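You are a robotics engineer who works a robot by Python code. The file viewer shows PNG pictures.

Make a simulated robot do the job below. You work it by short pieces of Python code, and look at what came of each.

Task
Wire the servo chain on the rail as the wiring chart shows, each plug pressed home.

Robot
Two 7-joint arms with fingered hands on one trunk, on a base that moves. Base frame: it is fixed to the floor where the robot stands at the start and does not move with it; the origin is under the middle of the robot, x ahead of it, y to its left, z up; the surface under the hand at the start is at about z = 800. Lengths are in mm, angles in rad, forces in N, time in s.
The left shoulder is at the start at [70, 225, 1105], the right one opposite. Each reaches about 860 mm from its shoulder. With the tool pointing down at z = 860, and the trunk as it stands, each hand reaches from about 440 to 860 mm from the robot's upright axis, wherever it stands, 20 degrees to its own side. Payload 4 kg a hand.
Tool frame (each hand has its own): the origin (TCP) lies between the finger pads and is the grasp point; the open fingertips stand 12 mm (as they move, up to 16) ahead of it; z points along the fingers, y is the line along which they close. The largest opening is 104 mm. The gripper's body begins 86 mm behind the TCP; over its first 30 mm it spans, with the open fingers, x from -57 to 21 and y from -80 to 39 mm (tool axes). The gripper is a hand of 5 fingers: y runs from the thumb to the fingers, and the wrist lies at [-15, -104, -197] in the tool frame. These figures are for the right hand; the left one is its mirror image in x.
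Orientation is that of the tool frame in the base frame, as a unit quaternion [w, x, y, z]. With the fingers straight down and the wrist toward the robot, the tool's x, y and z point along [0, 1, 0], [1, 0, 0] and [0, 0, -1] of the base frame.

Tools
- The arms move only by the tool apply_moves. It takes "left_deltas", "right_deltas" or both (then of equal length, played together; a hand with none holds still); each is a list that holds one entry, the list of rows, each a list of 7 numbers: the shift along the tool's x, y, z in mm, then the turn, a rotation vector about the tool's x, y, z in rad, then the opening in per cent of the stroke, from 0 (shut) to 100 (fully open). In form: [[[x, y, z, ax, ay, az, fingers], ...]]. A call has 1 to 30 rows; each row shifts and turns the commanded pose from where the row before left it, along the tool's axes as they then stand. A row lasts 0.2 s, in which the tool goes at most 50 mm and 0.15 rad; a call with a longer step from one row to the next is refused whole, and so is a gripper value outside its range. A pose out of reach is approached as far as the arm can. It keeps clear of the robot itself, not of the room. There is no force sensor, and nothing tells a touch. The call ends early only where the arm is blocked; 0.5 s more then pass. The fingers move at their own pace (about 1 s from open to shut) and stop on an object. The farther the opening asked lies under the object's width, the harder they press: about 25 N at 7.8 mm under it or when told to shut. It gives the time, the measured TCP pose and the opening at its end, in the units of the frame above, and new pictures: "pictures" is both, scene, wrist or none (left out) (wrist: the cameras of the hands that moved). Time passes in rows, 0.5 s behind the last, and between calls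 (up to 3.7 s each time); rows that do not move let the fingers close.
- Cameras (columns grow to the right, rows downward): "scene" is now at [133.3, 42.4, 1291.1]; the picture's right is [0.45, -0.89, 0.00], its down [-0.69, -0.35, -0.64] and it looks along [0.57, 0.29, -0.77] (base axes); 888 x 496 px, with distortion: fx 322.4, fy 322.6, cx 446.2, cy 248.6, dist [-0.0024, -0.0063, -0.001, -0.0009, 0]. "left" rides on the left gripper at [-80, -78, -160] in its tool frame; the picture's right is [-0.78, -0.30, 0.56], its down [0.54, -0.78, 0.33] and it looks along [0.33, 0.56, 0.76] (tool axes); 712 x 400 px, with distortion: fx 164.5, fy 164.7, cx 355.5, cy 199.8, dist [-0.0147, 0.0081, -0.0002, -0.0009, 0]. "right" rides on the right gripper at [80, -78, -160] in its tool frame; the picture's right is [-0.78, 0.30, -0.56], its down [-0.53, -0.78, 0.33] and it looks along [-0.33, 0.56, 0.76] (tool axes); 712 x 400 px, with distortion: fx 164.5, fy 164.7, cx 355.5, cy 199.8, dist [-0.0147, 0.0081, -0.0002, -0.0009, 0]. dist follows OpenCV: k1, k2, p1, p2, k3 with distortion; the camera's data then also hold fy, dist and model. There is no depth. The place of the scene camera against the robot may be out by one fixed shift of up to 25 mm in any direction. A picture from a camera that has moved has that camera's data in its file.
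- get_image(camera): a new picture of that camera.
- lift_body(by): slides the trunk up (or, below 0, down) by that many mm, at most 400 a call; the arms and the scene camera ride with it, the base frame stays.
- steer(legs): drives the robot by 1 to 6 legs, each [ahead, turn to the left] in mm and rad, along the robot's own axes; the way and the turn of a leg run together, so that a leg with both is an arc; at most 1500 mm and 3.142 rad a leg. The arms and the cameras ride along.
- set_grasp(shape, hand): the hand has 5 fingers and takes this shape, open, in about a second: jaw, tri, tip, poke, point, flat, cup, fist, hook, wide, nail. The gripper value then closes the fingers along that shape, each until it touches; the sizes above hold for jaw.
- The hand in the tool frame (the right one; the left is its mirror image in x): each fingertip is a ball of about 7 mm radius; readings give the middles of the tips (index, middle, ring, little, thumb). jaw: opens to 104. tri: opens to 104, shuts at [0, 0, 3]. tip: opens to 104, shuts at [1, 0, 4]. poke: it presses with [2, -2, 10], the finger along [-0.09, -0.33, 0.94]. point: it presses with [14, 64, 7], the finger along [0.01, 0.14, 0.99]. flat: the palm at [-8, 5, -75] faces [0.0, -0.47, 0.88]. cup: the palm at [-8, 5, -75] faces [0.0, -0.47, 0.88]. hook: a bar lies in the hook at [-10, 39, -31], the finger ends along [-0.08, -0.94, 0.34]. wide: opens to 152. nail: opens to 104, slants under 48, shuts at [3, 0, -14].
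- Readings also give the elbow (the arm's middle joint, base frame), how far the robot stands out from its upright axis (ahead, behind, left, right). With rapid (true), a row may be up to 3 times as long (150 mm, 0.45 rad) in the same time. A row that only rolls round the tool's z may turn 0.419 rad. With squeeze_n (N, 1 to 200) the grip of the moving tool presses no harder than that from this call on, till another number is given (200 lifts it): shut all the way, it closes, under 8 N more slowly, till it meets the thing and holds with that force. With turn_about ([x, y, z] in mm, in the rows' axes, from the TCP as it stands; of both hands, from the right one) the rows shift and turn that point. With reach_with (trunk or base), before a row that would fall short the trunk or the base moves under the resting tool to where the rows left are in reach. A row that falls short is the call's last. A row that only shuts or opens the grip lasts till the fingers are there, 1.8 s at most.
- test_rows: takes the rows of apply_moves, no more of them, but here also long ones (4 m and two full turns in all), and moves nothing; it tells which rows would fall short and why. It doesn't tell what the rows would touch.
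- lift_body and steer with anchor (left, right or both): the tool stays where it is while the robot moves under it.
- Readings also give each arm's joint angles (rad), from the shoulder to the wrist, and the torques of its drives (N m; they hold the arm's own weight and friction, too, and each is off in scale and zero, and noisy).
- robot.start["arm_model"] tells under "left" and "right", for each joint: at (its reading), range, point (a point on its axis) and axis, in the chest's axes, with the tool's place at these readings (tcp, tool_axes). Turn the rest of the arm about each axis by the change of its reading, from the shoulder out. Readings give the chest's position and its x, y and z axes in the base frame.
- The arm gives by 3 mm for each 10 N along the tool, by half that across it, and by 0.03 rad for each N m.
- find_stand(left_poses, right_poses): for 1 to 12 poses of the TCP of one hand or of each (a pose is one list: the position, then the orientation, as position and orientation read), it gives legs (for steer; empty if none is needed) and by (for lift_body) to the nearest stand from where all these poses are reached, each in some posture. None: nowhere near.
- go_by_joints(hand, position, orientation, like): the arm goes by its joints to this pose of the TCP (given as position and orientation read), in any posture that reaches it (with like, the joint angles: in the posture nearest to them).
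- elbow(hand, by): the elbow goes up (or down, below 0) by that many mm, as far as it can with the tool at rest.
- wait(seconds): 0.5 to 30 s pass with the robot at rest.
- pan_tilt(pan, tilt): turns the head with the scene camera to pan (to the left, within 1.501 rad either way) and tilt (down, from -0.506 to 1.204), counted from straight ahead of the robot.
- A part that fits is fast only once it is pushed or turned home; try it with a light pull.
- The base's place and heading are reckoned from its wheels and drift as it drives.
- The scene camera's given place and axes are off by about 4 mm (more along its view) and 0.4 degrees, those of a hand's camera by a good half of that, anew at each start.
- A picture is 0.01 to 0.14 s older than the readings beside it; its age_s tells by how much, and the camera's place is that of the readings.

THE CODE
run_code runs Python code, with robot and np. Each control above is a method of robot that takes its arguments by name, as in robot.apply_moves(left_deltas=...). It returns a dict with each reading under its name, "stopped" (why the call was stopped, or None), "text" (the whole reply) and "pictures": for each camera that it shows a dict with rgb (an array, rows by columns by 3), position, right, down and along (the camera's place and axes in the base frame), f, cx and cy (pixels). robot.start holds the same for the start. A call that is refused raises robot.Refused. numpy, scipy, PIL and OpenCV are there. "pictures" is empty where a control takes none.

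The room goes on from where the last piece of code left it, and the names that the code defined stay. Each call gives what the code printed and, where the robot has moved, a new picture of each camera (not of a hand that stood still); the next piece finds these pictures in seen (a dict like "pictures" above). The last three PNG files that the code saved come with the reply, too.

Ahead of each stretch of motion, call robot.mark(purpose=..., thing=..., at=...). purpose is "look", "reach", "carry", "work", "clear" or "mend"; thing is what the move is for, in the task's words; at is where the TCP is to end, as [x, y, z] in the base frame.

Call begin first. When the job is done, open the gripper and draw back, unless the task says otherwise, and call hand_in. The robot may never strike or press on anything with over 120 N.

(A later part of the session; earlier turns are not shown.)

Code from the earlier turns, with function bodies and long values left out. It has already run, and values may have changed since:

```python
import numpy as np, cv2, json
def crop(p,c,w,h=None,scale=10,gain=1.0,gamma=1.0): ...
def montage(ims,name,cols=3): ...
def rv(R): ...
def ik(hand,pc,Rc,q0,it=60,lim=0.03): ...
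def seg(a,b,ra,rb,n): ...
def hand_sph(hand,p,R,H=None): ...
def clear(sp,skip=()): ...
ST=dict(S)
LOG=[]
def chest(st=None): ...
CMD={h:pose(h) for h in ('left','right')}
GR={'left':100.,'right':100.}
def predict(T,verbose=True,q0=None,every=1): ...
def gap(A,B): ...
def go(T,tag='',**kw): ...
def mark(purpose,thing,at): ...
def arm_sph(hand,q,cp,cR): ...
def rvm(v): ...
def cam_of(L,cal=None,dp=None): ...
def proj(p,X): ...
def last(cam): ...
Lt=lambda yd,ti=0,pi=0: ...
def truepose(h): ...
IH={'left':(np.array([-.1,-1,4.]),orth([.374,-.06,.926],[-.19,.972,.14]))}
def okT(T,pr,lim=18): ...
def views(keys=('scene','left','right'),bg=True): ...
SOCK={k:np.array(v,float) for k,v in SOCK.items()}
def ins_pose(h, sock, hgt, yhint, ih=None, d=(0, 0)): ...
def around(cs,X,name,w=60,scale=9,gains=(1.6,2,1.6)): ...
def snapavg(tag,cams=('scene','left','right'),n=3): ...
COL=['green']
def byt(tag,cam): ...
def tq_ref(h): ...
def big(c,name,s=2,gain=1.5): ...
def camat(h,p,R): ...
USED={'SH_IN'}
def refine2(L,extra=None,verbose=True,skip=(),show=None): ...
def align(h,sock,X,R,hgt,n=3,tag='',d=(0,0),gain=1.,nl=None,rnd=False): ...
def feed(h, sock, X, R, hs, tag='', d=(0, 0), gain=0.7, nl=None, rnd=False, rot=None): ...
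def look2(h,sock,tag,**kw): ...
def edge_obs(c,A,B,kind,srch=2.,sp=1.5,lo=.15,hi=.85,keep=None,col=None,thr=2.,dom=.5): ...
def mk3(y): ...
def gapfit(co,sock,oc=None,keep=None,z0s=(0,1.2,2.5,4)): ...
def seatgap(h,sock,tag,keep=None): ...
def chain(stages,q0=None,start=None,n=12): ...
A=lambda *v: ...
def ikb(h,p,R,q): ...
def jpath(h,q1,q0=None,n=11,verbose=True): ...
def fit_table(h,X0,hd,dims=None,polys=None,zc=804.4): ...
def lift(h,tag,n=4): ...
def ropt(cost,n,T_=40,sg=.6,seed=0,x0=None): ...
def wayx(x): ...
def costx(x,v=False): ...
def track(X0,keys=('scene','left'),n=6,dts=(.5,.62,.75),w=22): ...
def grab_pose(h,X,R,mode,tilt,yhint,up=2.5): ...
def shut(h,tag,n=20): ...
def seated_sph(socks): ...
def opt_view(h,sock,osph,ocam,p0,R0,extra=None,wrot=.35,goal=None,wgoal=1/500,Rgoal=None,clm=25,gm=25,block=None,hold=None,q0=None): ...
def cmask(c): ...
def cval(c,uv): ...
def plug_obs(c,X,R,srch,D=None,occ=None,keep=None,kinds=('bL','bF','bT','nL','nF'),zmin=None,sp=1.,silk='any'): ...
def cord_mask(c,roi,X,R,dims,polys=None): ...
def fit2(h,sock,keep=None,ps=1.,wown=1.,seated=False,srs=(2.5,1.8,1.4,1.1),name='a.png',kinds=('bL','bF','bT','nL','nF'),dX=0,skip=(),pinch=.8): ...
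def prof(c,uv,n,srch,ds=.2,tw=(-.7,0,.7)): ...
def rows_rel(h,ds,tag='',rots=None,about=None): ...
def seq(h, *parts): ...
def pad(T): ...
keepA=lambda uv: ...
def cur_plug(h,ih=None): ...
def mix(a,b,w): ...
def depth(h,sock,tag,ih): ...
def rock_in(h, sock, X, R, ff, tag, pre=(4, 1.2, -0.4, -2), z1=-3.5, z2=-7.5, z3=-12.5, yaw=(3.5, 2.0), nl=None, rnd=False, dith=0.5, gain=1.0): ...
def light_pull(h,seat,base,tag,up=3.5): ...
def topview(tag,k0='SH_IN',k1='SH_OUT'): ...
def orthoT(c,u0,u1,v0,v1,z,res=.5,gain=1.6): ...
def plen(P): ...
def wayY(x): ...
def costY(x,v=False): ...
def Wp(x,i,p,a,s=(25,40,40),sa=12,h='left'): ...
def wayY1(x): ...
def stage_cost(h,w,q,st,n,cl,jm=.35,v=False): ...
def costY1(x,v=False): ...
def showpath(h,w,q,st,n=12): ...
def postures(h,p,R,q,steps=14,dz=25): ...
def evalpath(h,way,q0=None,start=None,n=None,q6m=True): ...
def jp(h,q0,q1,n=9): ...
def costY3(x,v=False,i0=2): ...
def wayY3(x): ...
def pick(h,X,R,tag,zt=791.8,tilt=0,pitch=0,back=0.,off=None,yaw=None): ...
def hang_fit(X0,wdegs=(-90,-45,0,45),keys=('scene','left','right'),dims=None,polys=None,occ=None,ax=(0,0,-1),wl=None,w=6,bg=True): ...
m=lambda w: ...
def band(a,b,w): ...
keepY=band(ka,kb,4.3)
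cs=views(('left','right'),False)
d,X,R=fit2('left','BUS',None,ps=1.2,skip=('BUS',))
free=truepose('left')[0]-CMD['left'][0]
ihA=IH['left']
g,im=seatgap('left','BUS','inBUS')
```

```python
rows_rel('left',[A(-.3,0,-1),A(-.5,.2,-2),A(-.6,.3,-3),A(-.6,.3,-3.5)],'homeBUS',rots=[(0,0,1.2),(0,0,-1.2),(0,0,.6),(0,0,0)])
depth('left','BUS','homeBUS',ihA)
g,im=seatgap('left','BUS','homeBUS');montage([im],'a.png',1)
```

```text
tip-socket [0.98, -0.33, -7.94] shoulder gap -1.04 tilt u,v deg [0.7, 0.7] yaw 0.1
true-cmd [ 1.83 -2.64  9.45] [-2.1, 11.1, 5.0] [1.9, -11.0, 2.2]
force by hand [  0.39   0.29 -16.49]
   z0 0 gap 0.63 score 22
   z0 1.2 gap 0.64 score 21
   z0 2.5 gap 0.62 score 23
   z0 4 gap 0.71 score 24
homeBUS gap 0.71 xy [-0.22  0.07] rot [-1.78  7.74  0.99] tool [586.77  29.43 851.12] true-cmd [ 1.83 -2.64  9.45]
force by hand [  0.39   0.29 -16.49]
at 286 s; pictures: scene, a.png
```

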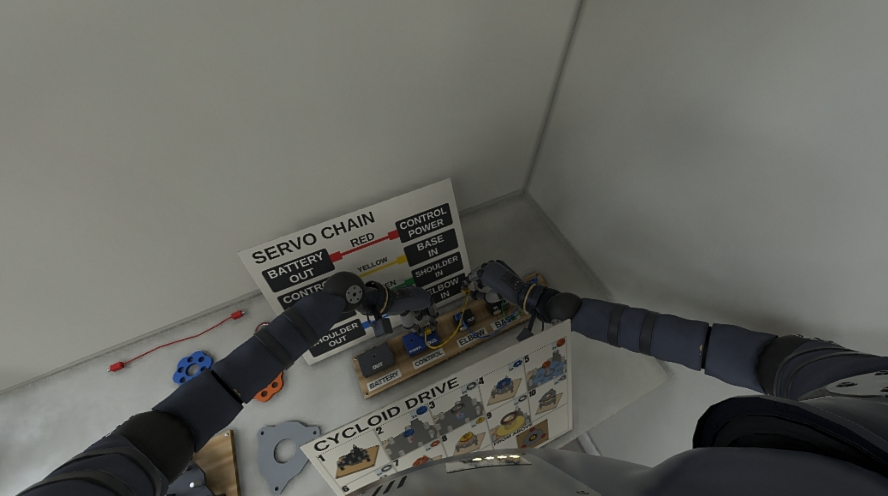

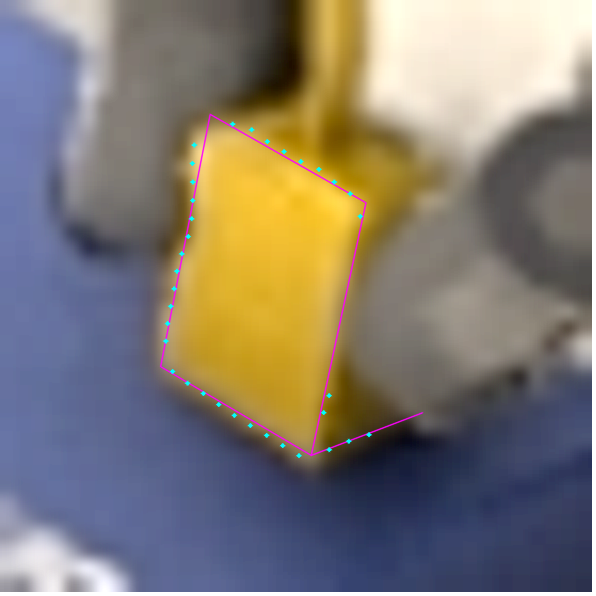

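```python
pl=np.r_[SOCK['BUS']+[0,0,11],13][None];co=refine2(last('right'),pl,False,skip=('BUS',));ims=[]
for sk,col in (('ELB_IN','blue'),('BASE_OUT','green')):
    COL[0]=col;x,im=gapfit(co,sk);print(sk,x[:3],np.degrees(x[3:]));ims.append(im)
COL[0]='yellow'
a=byt('mouthBUS','right') if False else None
La=[L for L in LOG if L['cam']=='right' and L['tag'] in('mouthBUS','inBUS','homeBUS')]
uv=proj(co,SOCK['BUS']+[0,0,8])
montage(ims,'a.png',2)
montage([crop(L['p'],uv,30,30,scale=18,gain=2,gamma=.7)[0] for L in (La[0],La[2],La[-1])],'b.png',3);print([L['tag'] for L in La])
```

```text
z0 0 gap 0.35 score 43
   z0 1.2 gap 0.24 score 41
   z0 2.5 gap 0.21 score 42
   z0 4 gap 2.52 score 25
ELB_IN [-0.06  0.33  0.35] [ 1.65 -0.79  0.77]
   z0 0 gap -0.19 score 37
   z0 1.2 gap -0.21 score 38
   z0 2.5 gap -0.57 score 44
   z0 4 gap 2.10 score 29
BASE_OUT [ 0.09  0.11 -0.57] [5.46 6.52 2.57]
['mouthBUS', 'inBUS', 'inBUS', 'homeBUS', 'homeBUS']
at 286 s; pictures: a.png, b.png
```

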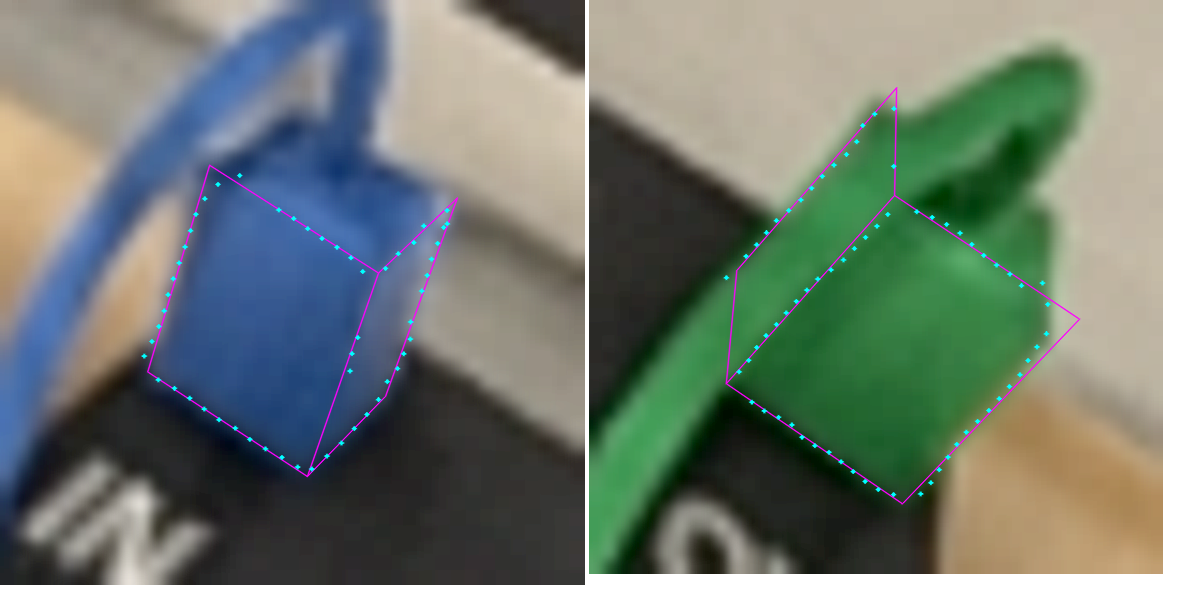

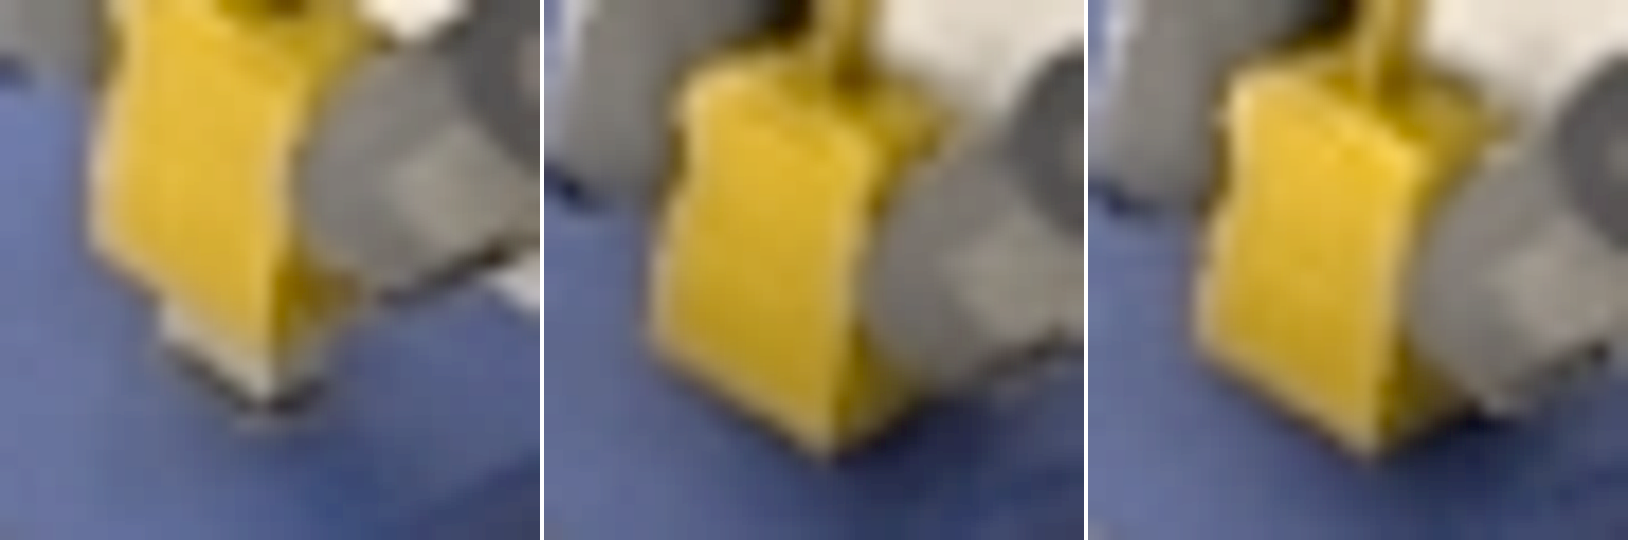

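```python
rows_rel('left',[A(0,.1,-1.2),A(0,.3,-2.4),A(0,.4,-3.2)],'homeBUS2')
depth('left','BUS','homeBUS2',ihA)
g,im=seatgap('left','BUS','homeBUS2')
La=[L for L in LOG if L['cam']=='right' and L['tag'] in('inBUS','homeBUS','homeBUS2')]
montage([crop(L['p'],uv,30,30,scale=18,gain=2,gamma=.7)[0] for L in (La[1],La[3],La[-1])],'b.png',3)
```

```text
tip-socket [0.94, -0.56, -8.98] shoulder gap -2.08 tilt u,v deg [0.6, 0.7] yaw -0.0
true-cmd [ 1.86 -3.25 11.61] [-2.1, 11.1, 5.0] [1.3, -11.7, 1.9]
force by hand [  0.56   1.61 -21.17]
   z0 0 gap 0.51 score 21
   z0 1.2 gap 0.51 score 20
   z0 2.5 gap 0.50 score 21
   z0 4 gap 0.72 score 23
homeBUS2 gap 0.72 xy [-0.05 -0.  ] rot [-2.23  7.05  1.18] tool [586.8   29.23 850.07] true-cmd [ 1.85 -3.24 11.61]
force by hand [  0.56   1.61 -21.17]
at 286 s; pictures: scene, b.png
```

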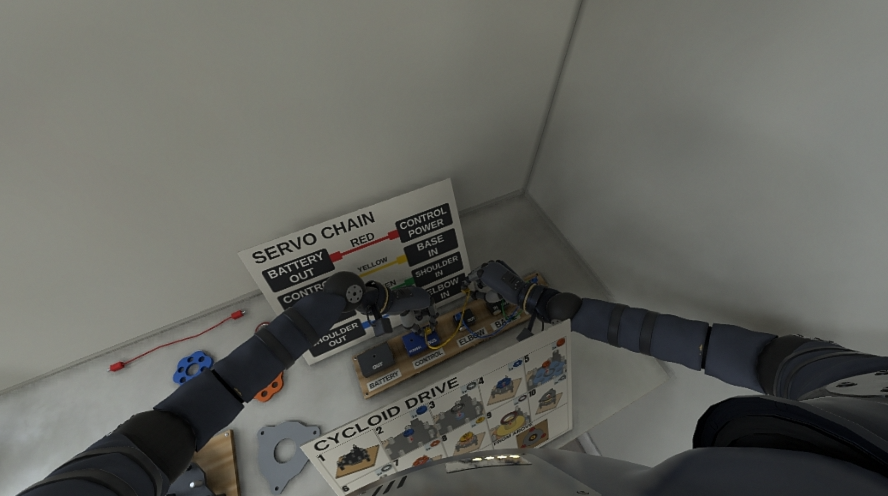

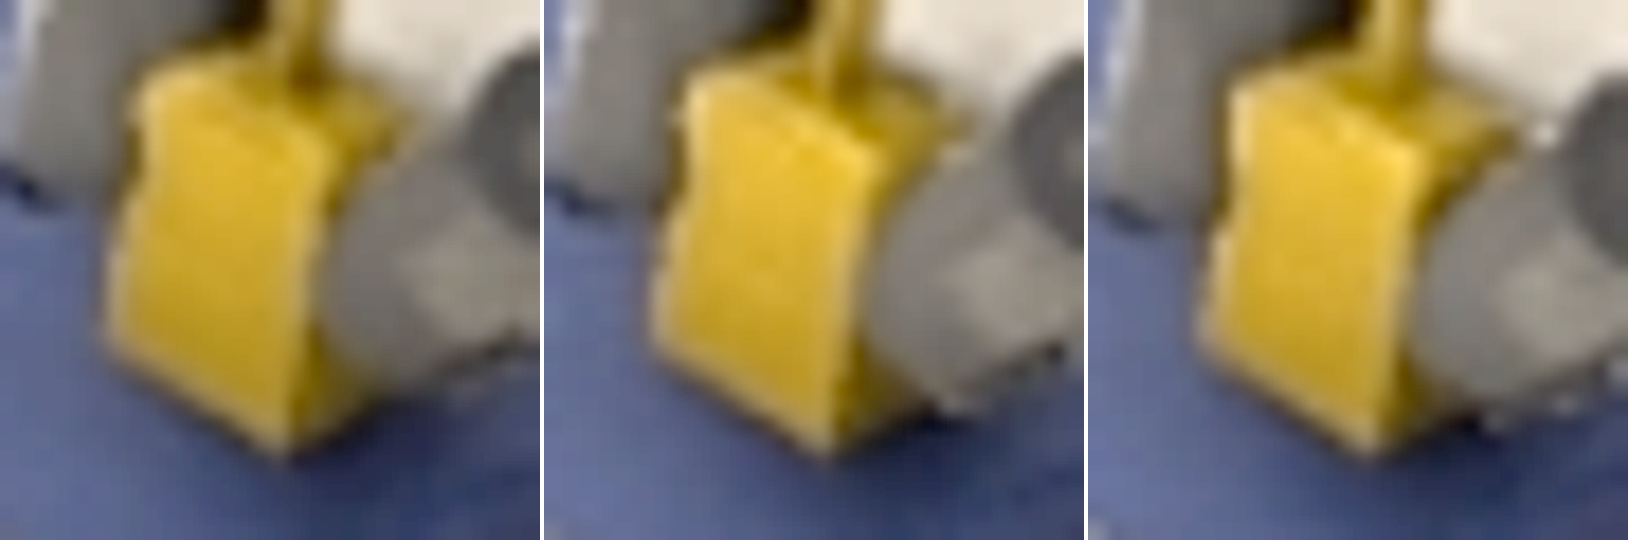

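```python
light_pull('left',A(586.6,29.4,851.7),free,'pullBUS')
depth('left','BUS','pullBUS',ihA)
g,im=seatgap('left','BUS','pullBUS')
La=[L for L in LOG if L['cam']=='right' and L['tag'] in('homeBUS2','pullBUS')]
montage([crop(L['p'],uv,30,30,scale=18,gain=2,gamma=.7)[0] for L in (La[1],La[-1])],'b.png',3)
```

```text
tip-socket [0.27, -0.48, -6.18] shoulder gap 0.72 tilt u,v deg [0.5, 1.3] yaw -0.1
true-cmd [-0.13 -0.13  1.38] [-2.1, 11.1, 5.0] [2.8, -11.0, 2.7]
force by hand [0.28 0.38 3.31]
   z0 0 gap 0.54 score 25
   z0 1.2 gap 0.54 score 25
   z0 2.5 gap 0.54 score 25
   z0 4 gap 2.29 score 22
pullBUS gap 0.54 xy [ 0.01 -0.  ] rot [ 0.65  1.61 -0.04] tool [586.15  29.01 852.88] true-cmd [-0.14 -0.13  1.38]
force by hand [0.28 0.38 3.31]
at 288 s; pictures: scene, b.png
```

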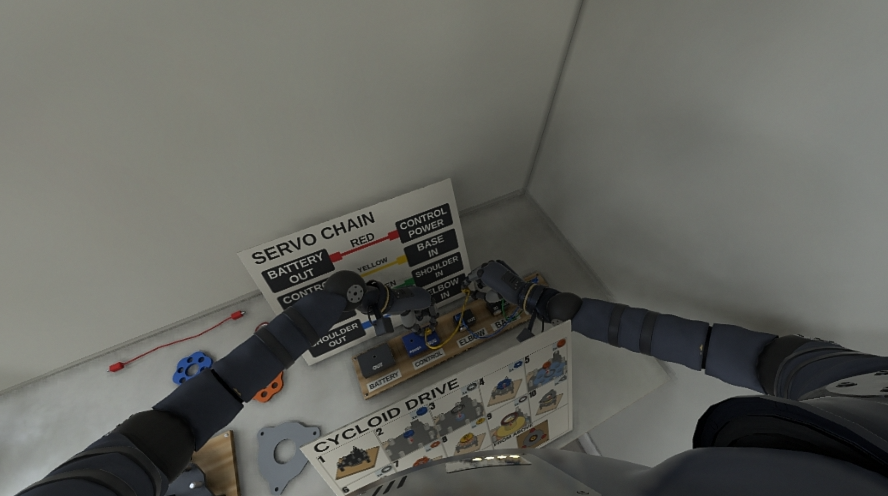

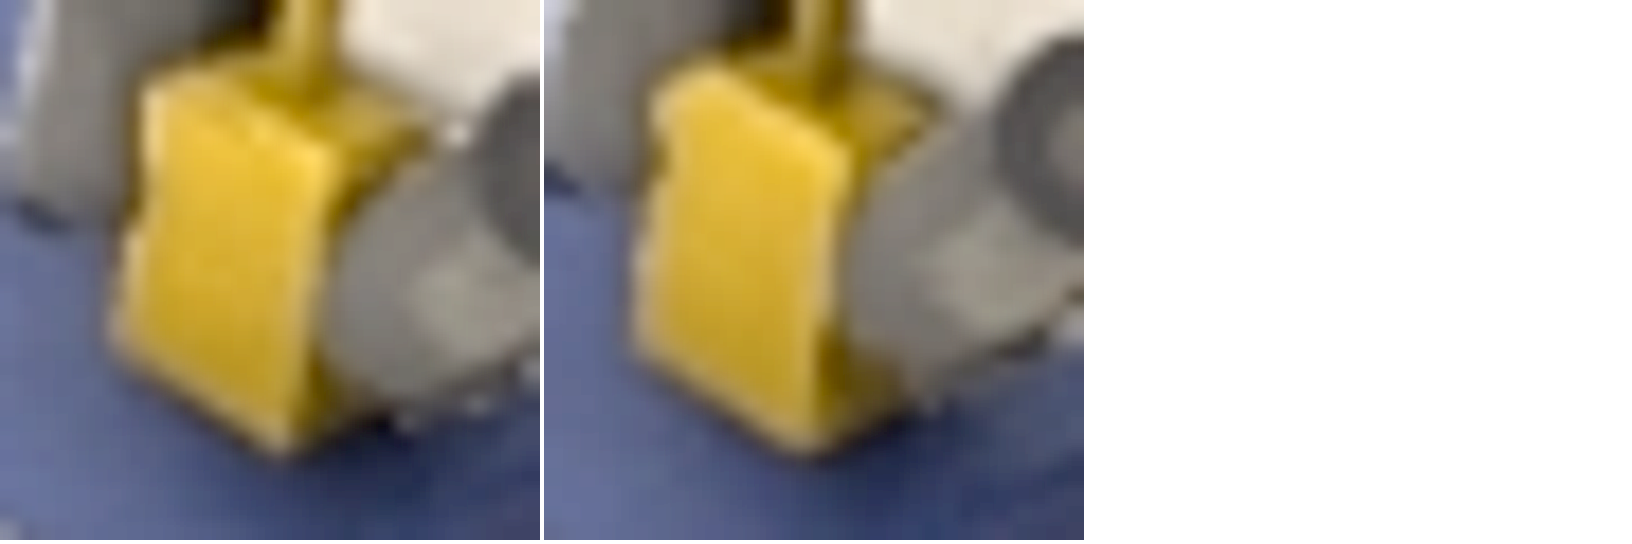

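```python
USED.add('BUS') if isinstance(USED,set) else USED.append('BUS')
pB,RB=ins_pose('right','BASE_IN',14,A(1,0,0));pB0,_=ins_pose('right','BASE_IN',-7,A(1,0,0));print(pB,RB)
wR=[(A(612,-112,893),mix(CMD['right'],(pB,RB),.6)[1],0),(pB,RB,0)]
e=evalpath('right',wR,q6m=False);print(e[:4]);qR=e[3];osph=np.r_[e[4][-1],hand_sph('right',pB0,RB)]
print(evalpath('right',[(pB0,RB,0)],qR,(pB,RB,0),q6m=False)[:4])
ocam=camat('right',pB,RB)
def poly(P,r,n=5): return np.concatenate([seg(A(*a),A(*b),r,r,n) for a,b in zip(P[:-1],P[1:])])
ycord=poly([(584,29,857),(575,25,885),(540,15,905),(500,-15,910),(485,-60,910),(505,-105,910),(545,-130,905),(580,-138,895)],8)
bcord=poly([(584,-49,860),(575,-52,875),(545,-62,880),(515,-90,870),(505,-130,865)],4)
extra=np.r_[seated_sph(['ELB_IN','BASE_OUT','BUS']),ycord,bcord]
res=[]
for p0,R0 in [(A(630,-50,900),Lt(-82,-13,11)),(A(630,-60,900),Lt(-70,0,20)),(A(620,-30,900),Lt(-90,-10,30)),(A(625,-60,910),Lt(-60,-10,25)),(A(600,10,900),Lt(-80,10,25))]:
    res.append(opt_view('left','BASE_IN',osph,ocam,p0,R0,extra=extra,wrot=.3,gm=18,block=np.r_[hand_sph('right',pB0,RB)[3:],seated_sph(['ELB_IN'])],q0=np.array(ST['left_joint angles'])))
```

```text
[ 587.59 -140.73  873.54] [[ 0.    1.    0.08]
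 [ 0.91 -0.04  0.42]
 [ 0.42  0.08 -0.9 ]]
(np.float64(16.531746305491012), 'cyc', np.float64(0.7069001826535797), array([-0.09,  0.74, -0.54,  1.79,  0.76, -0.5 ,  0.37]))
(np.float64(26.90463536876031), 'cyc', np.float64(0.7235827754651336), array([-0.07,  0.72, -0.58,  1.72,  0.79, -0.45,  0.33]))
2.66 [ 693. -118.  985.] sd [0.97 1.35 1.48] uv [595. 227.] cam [576.  33. 935.] dist 195 cl 25 gap 18 occ 82 bl 6 rot 1.44 arm 32 chart y [-0.27 -0.47  0.84] z [ 0.42 -0.84 -0.34]
3.07 [617. -11. 873.] sd [1.32 1.36 2.17] uv [365. 188.] cam [569. 141. 989.] dist 316 cl 25 gap 23 occ 23 bl 6 rot 0.63 arm 34 chart y [-0.17 -0.9   0.41] z [-0.12 -0.39 -0.91]
2.77 [644. -50. 890.] sd [1.21 1.35 1.64] uv [432. 201.] cam [512.  95. 911.] dist 254 cl 25 gap 18 occ 59 bl 6 rot 1.09 arm 44 rail y [ 0.05 -0.62  0.78] z [ 0.31 -0.73 -0.6 ]
2.62 [662. -51. 948.] sd [1.05 1.34 1.25] uv [501. 159.] cam [523.  59. 862.] dist 208 cl 25 gap 24 occ 77 bl 6 rot 1.68 arm 26 cyc y [-0.33 -0.56  0.76] z [ 0.73 -0.67 -0.17]
2.97 [610. -97. 900.] sd [1.2  1.36 2.09] uv [388. 236.] cam [570.  70. 997.] dist 260 cl 25 gap 23 occ 22 bl 6 rot 0.66 arm 26 chart y [-0.01 -0.82  0.57] z [-0.24 -0.55 -0.8 ]
at 288 s; pictures: none, as the robot has not moved
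```

```python
def lookpose(h,camp,X,uv=(430,200),roll=0):
    pm,Rm=truepose(h);c0=cam_of(last(h));a=Rm.T@(c0['position']-pm);B=Rm.T@c0['R']
    d=A((uv[0]-355.5)/164,(uv[1]-200)/164,1);d=B@d/np.linalg.norm(d);t=(X-camp)/np.linalg.norm(X-camp)
    v=CMD[h][1]@d;ax=np.cross(v,t);R=rvm(ax/np.linalg.norm(ax)*np.arccos(v@t))@CMD[h][1];R=rvm(t*np.radians(roll))@R
    return camp-R@a,R
cp,cR=chest();out=[];X=SOCK['BASE_IN']+[0,0,5];obs=np.r_[osph,extra];blk=np.r_[hand_sph('right',pB0,RB)[3:],seated_sph(['ELB_IN','BUS'])]
rng=np.random.default_rng(0)
for i in range(6000):
    camp=A(rng.uniform(470,530),rng.uniform(-40,80),rng.uniform(900,1020));uv_=(rng.uniform(380,610),rng.uniform(90,330));p,R=lookpose('left',camp,X,uv_,rng.uniform(-50,50))
    hs=hand_sph('left',p,R)
    if clear(hs)[0]<24 or gap(hs,obs)<16: continue
    if gap(seg(camp+(X-camp)*.25,X,1,1,25),hs[:-2])<20 or gap(seg(camp+(X-camp)*.2,X,0,0,60),blk)<5: continue
    q,ok=ik('left',(p-cp)@cR,cR.T@R,np.array(ST['left_joint angles']),lim=.01,it=25)
    if not ok or clear(arm_sph('left',q,cp,cR))[0]<24: continue
    d=X-camp;az=np.degrees(np.arctan2(d[0],-d[1]));el=np.degrees(np.arctan2(-d[2],np.hypot(*d[:2])));rot=np.linalg.norm(rv(R@CMD['left'][1].T))
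    out.append((np.linalg.norm(d)/100+.6*rot-az/40+abs(el-33)/30,p,R,camp,uv_,az,el,rot,np.linalg.norm(d),gap(seg(camp,X,0,0,60),ycord),gap(seg(camp,X,0,0,60),bcord),q))
out.sort(key=lambda o:o[0]);print(len(out))
for o in out[:12]: print('%.2f'%o[0],o[1].round(),'cam',o[3].round(),np.round(o[4]),'az %.0f el %.0f rot %.2f d %.0f ycord %.0f bcord %.0f'%o[5:11],o[11])
```

```text
115
2.42 [ 629. -130.  945.] cam [521.  34. 958.] [458. 231.] az 20 el 32 rot 1.20 d 218 ycord 21 bcord 10 [ 0.71  0.33 -1.6   1.45  1.16  0.22 -0.91]
2.48 [ 653. -120. 1003.] cam [529.  23. 947.] [581. 250.] az 19 el 32 rot 1.50 d 201 ycord 19 bcord 10 [ 0.55  0.35 -1.42  1.42  0.79  0.55 -0.76]
2.49 [636. -97. 917.] cam [518.  51. 970.] [430. 215.] az 19 el 33 rot 0.95 d 238 ycord 22 bcord 11 [ 0.54  0.38 -1.37  1.48  1.2   0.01 -0.87]
2.60 [ 633. -117.  979.] cam [521.  43. 959.] [497. 277.] az 19 el 31 rot 1.29 d 225 ycord 18 bcord 9 [ 0.76  0.36 -1.73  1.39  1.02  0.64 -0.52]
2.62 [ 613. -102.  905.] cam [523.  49. 994.] [402. 236.] az 18 el 38 rot 0.70 d 249 ycord 33 bcord 19 [ 0.36  0.27 -1.04  1.39  1.68 -0.36 -1.25]
2.64 [659. -60. 928.] cam [513.  61. 981.] [465. 228.] az 20 el 33 rot 0.97 d 254 ycord 24 bcord 12 [ 0.3   0.41 -1.11  1.52  1.01  0.16 -0.53]
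2.65 [643. -87. 912.] cam [525.  51. 986.] [422. 198.] az 17 el 36 rot 0.87 d 246 ycord 32 bcord 17 [ 0.43  0.33 -1.14  1.53  0.83 -0.31 -0.68]
2.68 [639. -69. 900.] cam [508.  66. 956.] [431. 218.] az 20 el 28 rot 0.92 d 247 ycord 7 bcord 3 [ 0.56  0.43 -1.53  1.41  1.19  0.37 -0.49]
2.68 [653. -90. 907.] cam [522.  54. 936.] [443. 209.] az 18 el 25 rot 1.05 d 223 ycord 2 bcord 0 [ 0.66  0.37 -1.63  1.34  1.16  0.43 -0.61]
2.69 [664. -77. 978.] cam [515.  51. 966.] [522. 225.] az 20 el 32 rot 1.28 d 237 ycord 19 bcord 9 [ 0.28  0.38 -1.08  1.56  0.66  0.26 -0.63]
2.70 [ 639. -111.  970.] cam [523.  48. 977.] [481. 235.] az 18 el 34 rot 1.20 d 238 ycord 27 bcord 14 [ 0.67  0.41 -1.53  1.53  1.13  0.24 -0.86]
2.71 [633. -93. 942.] cam [516.  61. 979.] [440. 207.] az 19 el 33 rot 1.10 d 252 ycord 23 bcord 12 [ 0.44  0.39 -1.21  1.61  0.81 -0.16 -0.8 ]
at 288 s; pictures: none, as the robot has not moved
```

```python
pV2,RV2=out[2][1],out[2][2];pl_,Rl_=CMD['left'];ml=lambda w:rvm(rv(RV2@Rl_.T)*w)@Rl_
wR=[(A(618,-112,880),mix(CMD['right'],(pB,RB),.55)[1],0),(A(600,-135,878),mix(CMD['right'],(pB,RB),.95)[1],0),(pB,RB,0)]
wL=[(pl_+[14,0,28],ml(.03),30),(A(622,-10,915),ml(.35),30),(pV2,RV2,30)]
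GR0=GR['left'];GR['left']=30
T=pad({'left':seq('left',2,(wL,14)),'right':seq('right',3,(wR,10))});GR['left']=GR0
pr=predict(T);print(okT(T,pr));print([int(gap(sp,np.r_[seated_sph(['ELB_IN','BASE_OUT']),bcord])) for q,sp in pr['right']],[int(gap(sp,extra)) for q,sp in pr['left']])
```

```text
rows 16 {'left': (np.float64(19.6), np.float64(0.092)), 'right': (np.float64(10.2), np.float64(0.08))}
l 0 [586.  29. 852.] ok elb [ 511.  411. 1105.] arm 58 chart hand 16 chart 0.42 0.42 -1.03 1.47 1.21 -0.90 -0.40
l 1 [586.  29. 852.] ok elb [ 511.  411. 1105.] arm 58 chart hand 16 chart 0.42 0.42 -1.03 1.47 1.21 -0.90 -0.40
l 2 [590.  29. 859.] ok elb [ 513.  413. 1107.] arm 60 chart hand 17 chart 0.43 0.43 -1.03 1.49 1.21 -0.91 -0.39
l 3 [597.  29. 874.] ok elb [ 518.  416. 1111.] arm 62 chart hand 19 chart 0.44 0.44 -1.02 1.53 1.21 -0.93 -0.37
l 4 [605.  28. 887.] ok elb [ 519.  422. 1113.] arm 68 chart hand 21 chart 0.44 0.46 -1.00 1.57 1.20 -0.91 -0.38
l 5 [612.  17. 902.] ok elb [ 518.  425. 1114.] arm 78 chart hand 26 chart 0.44 0.47 -1.00 1.62 1.16 -0.87 -0.39
l 6 [619.   2. 912.] ok elb [ 517.  422. 1112.] arm 85 chart hand 30 chart 0.43 0.46 -0.99 1.64 1.12 -0.81 -0.41
l 7 [623. -12. 915.] ok elb [ 512.  418. 1108.] arm 81 cyc hand 32 chart 0.42 0.44 -0.99 1.65 1.09 -0.74 -0.46
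l 8 [626. -25. 916.] ok elb [ 507.  415. 1104.] arm 73 cyc hand 34 chart 0.40 0.43 -1.00 1.64 1.07 -0.67 -0.52
l 9 [629. -37. 916.] ok elb [ 502.  411. 1100.] arm 65 cyc hand 36 chart 0.39 0.41 -1.00 1.63 1.05 -0.58 -0.59
l 10 [632. -50. 916.] ok elb [ 498.  406. 1097.] arm 58 cyc hand 39 chart 0.37 0.40 -1.02 1.61 1.06 -0.50 -0.67
l 11 [634. -63. 916.] ok elb [ 496.  401. 1094.] arm 51 cyc hand 41 chart 0.37 0.38 -1.04 1.58 1.08 -0.40 -0.77
l 12 [635. -77. 917.] ok elb [ 499.  396. 1094.] arm 48 cyc hand 45 chart 0.38 0.37 -1.09 1.54 1.15 -0.29 -0.89
l 13 [636. -87. 917.] ok elb [ 507.  392. 1098.] arm 49 cyc hand 45 chart 0.42 0.36 -1.16 1.51 1.26 -0.18 -1.00
l 14 [636. -94. 917.] ok elb [ 522.  390. 1106.] arm 57 cyc hand 45 chart 0.48 0.37 -1.27 1.49 1.39 -0.08 -1.10
l 15 [636. -97. 917.] ok elb [ 546.  387. 1122.] arm 72 cyc hand 45 chart 0.58 0.38 -1.42 1.47 1.48 0.05 -1.11
r 0 [626. -87. 876.] ok elb [ 238. -337. 1144.] arm 29 cyc hand 25 gus 0.19 0.79 -1.05 1.59 0.76 0.21 0.20
r 1 [626. -87. 876.] ok elb [ 238. -337. 1144.] arm 29 cyc hand 25 gus 0.19 0.79 -1.05 1.59 0.76 0.21 0.20
r 2 [626. -87. 876.] ok elb [ 238. -337. 1144.] arm 29 cyc hand 25 gus 0.19 0.79 -1.05 1.59 0.76 0.21 0.20
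r 3 [626. -88. 877.] ok elb [ 236. -337. 1144.] arm 29 cyc hand 26 cyc 0.18 0.79 -1.03 1.60 0.78 0.18 0.19
r 4 [626. -91. 878.] ok elb [ 232. -336. 1143.] arm 28 cyc hand 26 cyc 0.16 0.79 -0.99 1.62 0.80 0.12 0.19
r 5 [625. -96. 879.] ok elb [ 224. -334. 1141.] arm 27 cyc hand 25 cyc 0.12 0.79 -0.92 1.65 0.82 0.04 0.18
r 6 [ 622. -103.  880.] ok elb [ 214. -328. 1137.] arm 26 cyc hand 25 cyc 0.06 0.77 -0.82 1.69 0.84 -0.09 0.18
r 7 [ 619. -110.  880.] ok elb [ 205. -321. 1132.] arm 26 cyc hand 26 cyc 0.02 0.75 -0.72 1.72 0.82 -0.21 0.20
r 8 [ 615. -118.  880.] ok elb [ 199. -316. 1129.] arm 28 cyc hand 28 cyc -0.01 0.73 -0.65 1.74 0.80 -0.32 0.25
r 9 [ 609. -126.  879.] ok elb [ 195. -315. 1128.] arm 30 cyc hand 32 cyc -0.03 0.73 -0.60 1.76 0.78 -0.41 0.31
r 10 [ 602. -133.  878.] ok elb [ 192. -315. 1129.] arm 33 cyc hand 34 cyc -0.05 0.73 -0.57 1.78 0.77 -0.48 0.35
r 11 [ 594. -138.  876.] ok elb [ 187. -317. 1132.] arm 36 cyc hand 31 cyc -0.06 0.74 -0.56 1.79 0.76 -0.50 0.37
r 12 [ 588. -141.  874.] ok elb [ 183. -319. 1134.] arm 38 cyc hand 27 cyc -0.08 0.75 -0.55 1.79 0.77 -0.49 0.38
r 13 [ 588. -141.  874.] ok elb [ 183. -319. 1134.] arm 38 cyc hand 27 cyc -0.08 0.75 -0.55 1.79 0.77 -0.49 0.38
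r 14 [ 588. -141.  874.] ok elb [ 183. -319. 1134.] arm 38 cyc hand 27 cyc -0.08 0.75 -0.55 1.79 0.77 -0.49 0.38
r 15 [ 588. -141.  874.] ok elb [ 183. -319. 1134.] arm 38 cyc hand 27 cyc -0.08 0.75 -0.55 1.79 0.77 -0.49 0.38
hand-hand [68, 68, 67, 68, 71, 68, 65, 63, 63, 62, 58, 52, 44, 35, 29, 27]
min clearance 16 chart
False
[25, 25, 25, 25, 24, 23, 21, 21, 20, 16, 12, 8, 7, 7, 7, 7] [0, 0, 0, 5, 14, 21, 31, 40, 47, 51, 50, 51, 54, 55, 53, 51]
at 288 s; pictures: none, as the robot has not moved
```

```python
if okT(T,pr,15):
    mark('carry','yellow plug to BASE IN',pB);go(T,'hoverBI')
    s=snapavg('hoverBI')
    for k in ('left','right'): big(s[k],k[0]+'_.png')
    cs=views(bg=False);around(cs,SOCK['BASE_IN']+[0,0,20],'b.png',w=56,scale=11)
```

```text
min clearance 16 chart
['every row is in reach']
left err [2.47 0.61 0.74] deg [0.13 0.02 0.15]
right err [-0.16 -2.15  0.66] deg [ 0.33 -0.45  0.33]
t 292.4 chest [ 227.6   127.69 1382.  ] head -14.3
left p [638.74 -96.62 917.4 ] open 31.1 elbow [ 538.97  386.79 1122.1 ] q 0.56 0.38 -1.39 1.47 1.41 0.02 -1.06 arm 68 cyc hand 43 chart
right p [ 587.43 -142.88  874.2 ] open 5.1 elbow [ 187.35 -325.6  1140.  ] q -0.07 0.78 -0.59 1.79 0.77 -0.46 0.39 arm 40 cyc hand 25 cyc
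at 292 s; pictures: scene, right, left, l_.png, r_.png, b.png
```

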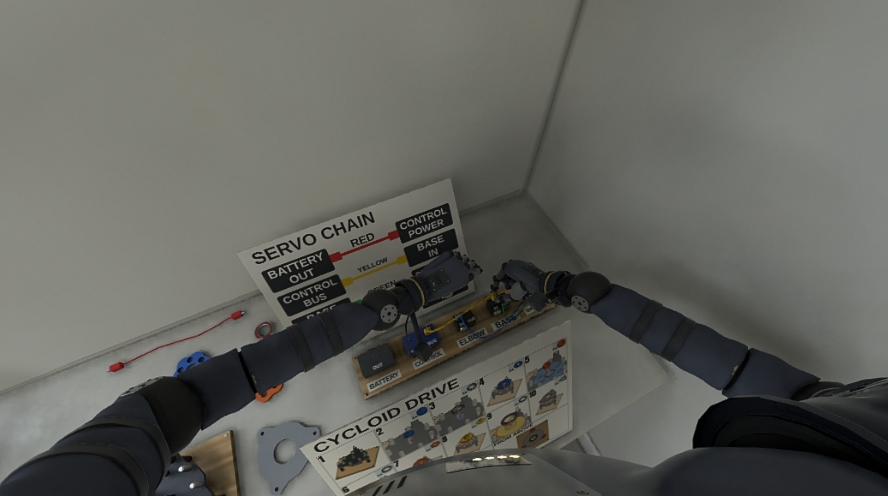

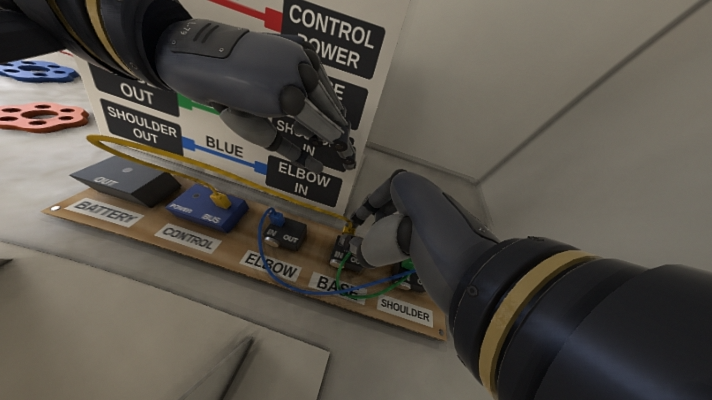

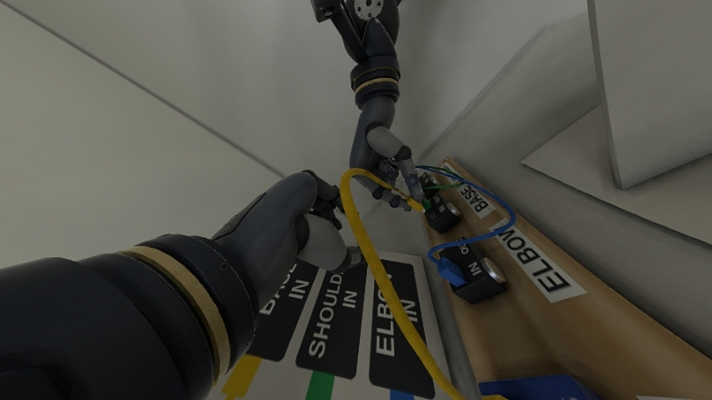

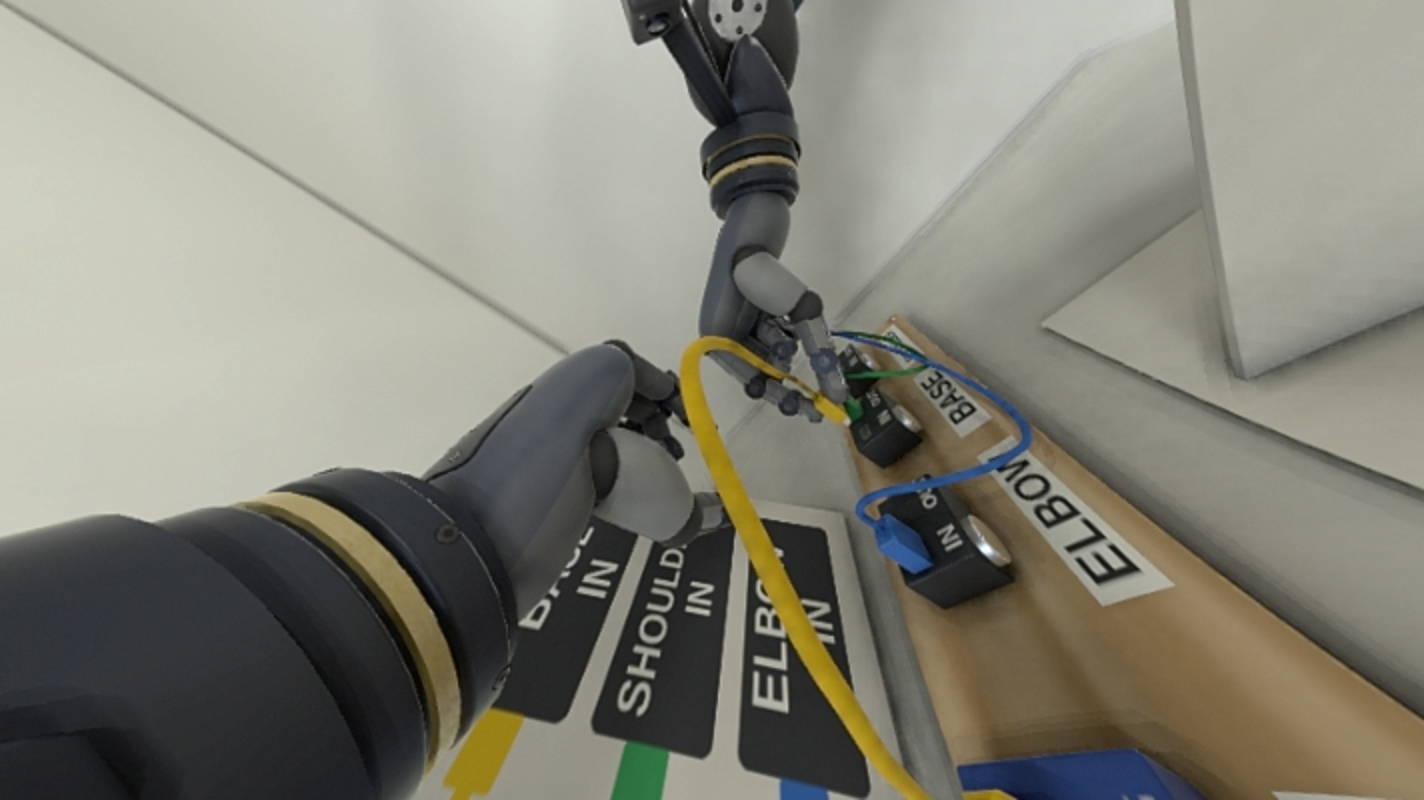

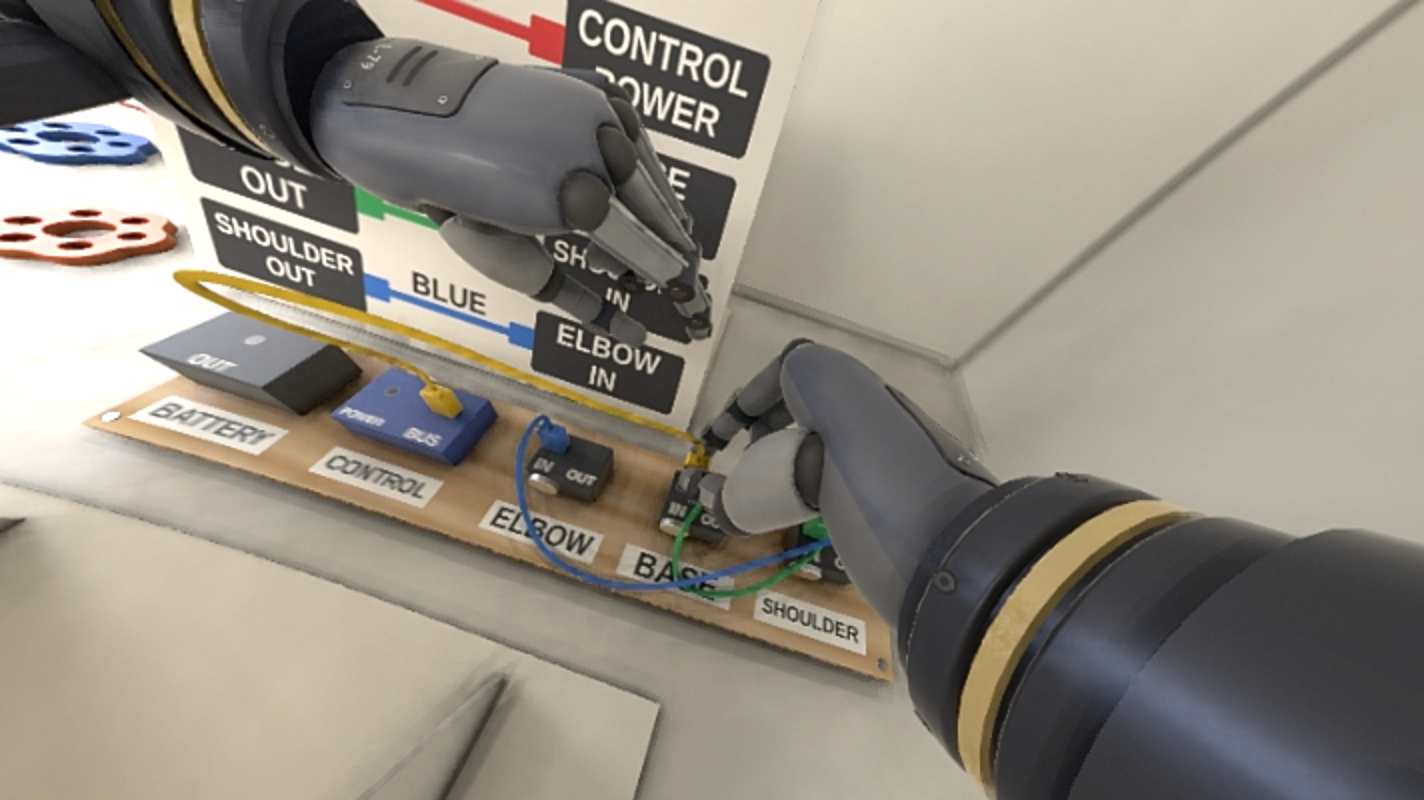

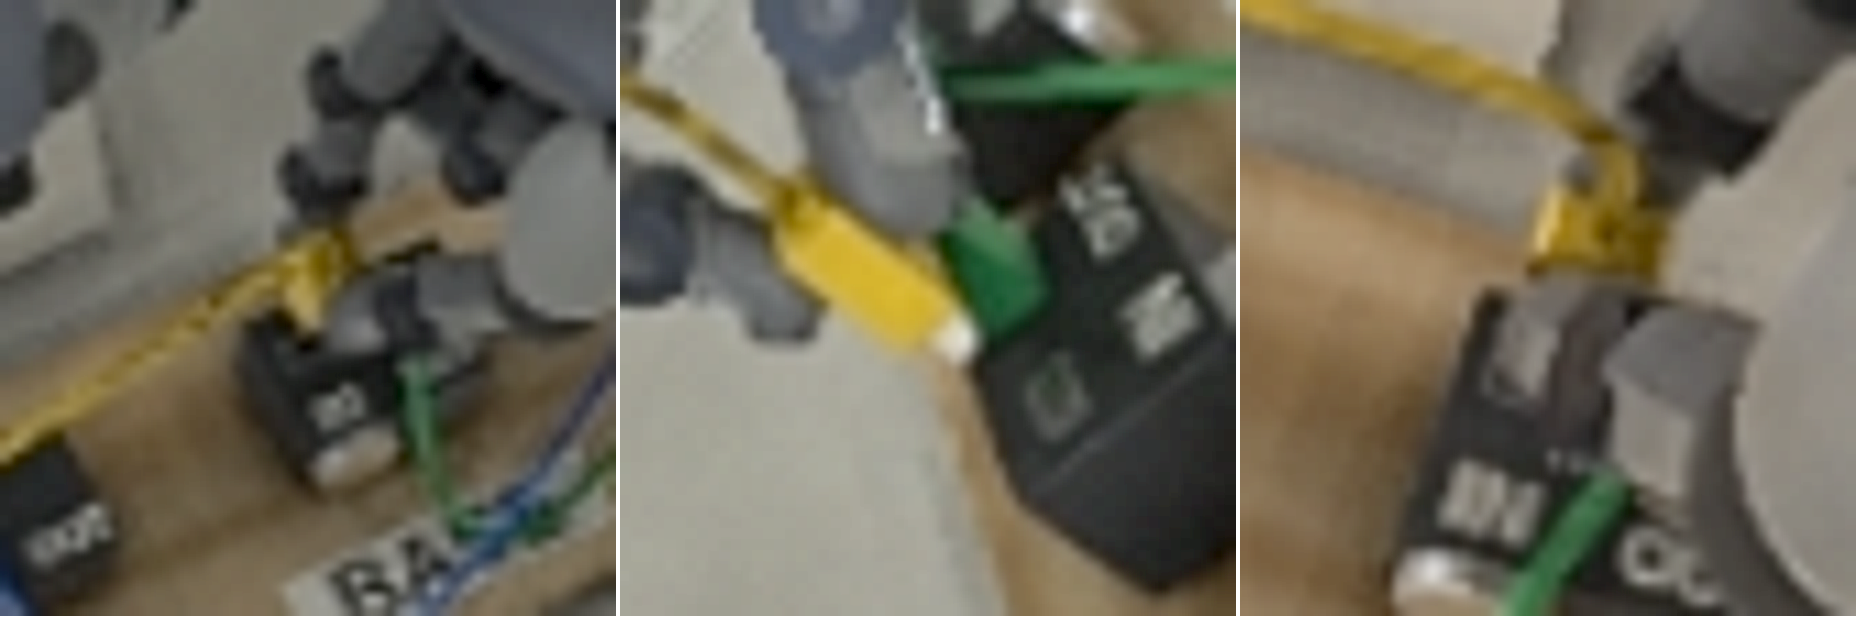

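```python
ih0=IH['right']
d,X,R=fit2('right','BASE_IN',None,ps=1.2)
d,X,R=fit2('right','BASE_IN',None,ps=1.2)
```

```text
refine2 left 7 ['BASE_IN'] 8 med 0.29 [ 0.25 -0.42 -0.12] [ 0.01  0.07 -0.02]
refine2 right 20 no rims [-0.1   1.14  0.74  0.    0.   -0.  ]
in tool [-0.43, -3.47, 5.04] axis [-0.469, -0.025, 0.883] pinch in plug [-2.65  0.25 -1.4 ] change [ 0.63 -0.34 -0.16] [-3.19 -2.81  0.81] n 35 med 0.08
tip-socket [1.37, -2.86, 14.37] shoulder gap 21.25 tilt u,v deg [3.1, -2.8] yaw 1.1
true-cmd [-0.23 -1.63  0.49] [ 0.32 -0.26  0.34]
refine2 left 7 ['BASE_IN'] 8 med 0.29 [ 0.25 -0.42 -0.12] [ 0.01  0.07 -0.02]
refine2 right 20 no rims [-0.1   1.14  0.74  0.    0.   -0.  ]
in tool [-0.51, -3.44, 5.05] axis [-0.477, -0.021, 0.879] pinch in plug [-2.69  0.2  -1.38] change [ 0.03 -0.08 -0.04] [-0.52 -0.22  0.02] n 34 med 0.09
tip-socket [1.47, -3.1, 14.34] shoulder gap 21.22 tilt u,v deg [3.3, -3.4] yaw 1.1
true-cmd [-0.23 -1.63  0.49] [ 0.32 -0.26  0.34]
at 292 s; pictures: a.png
```

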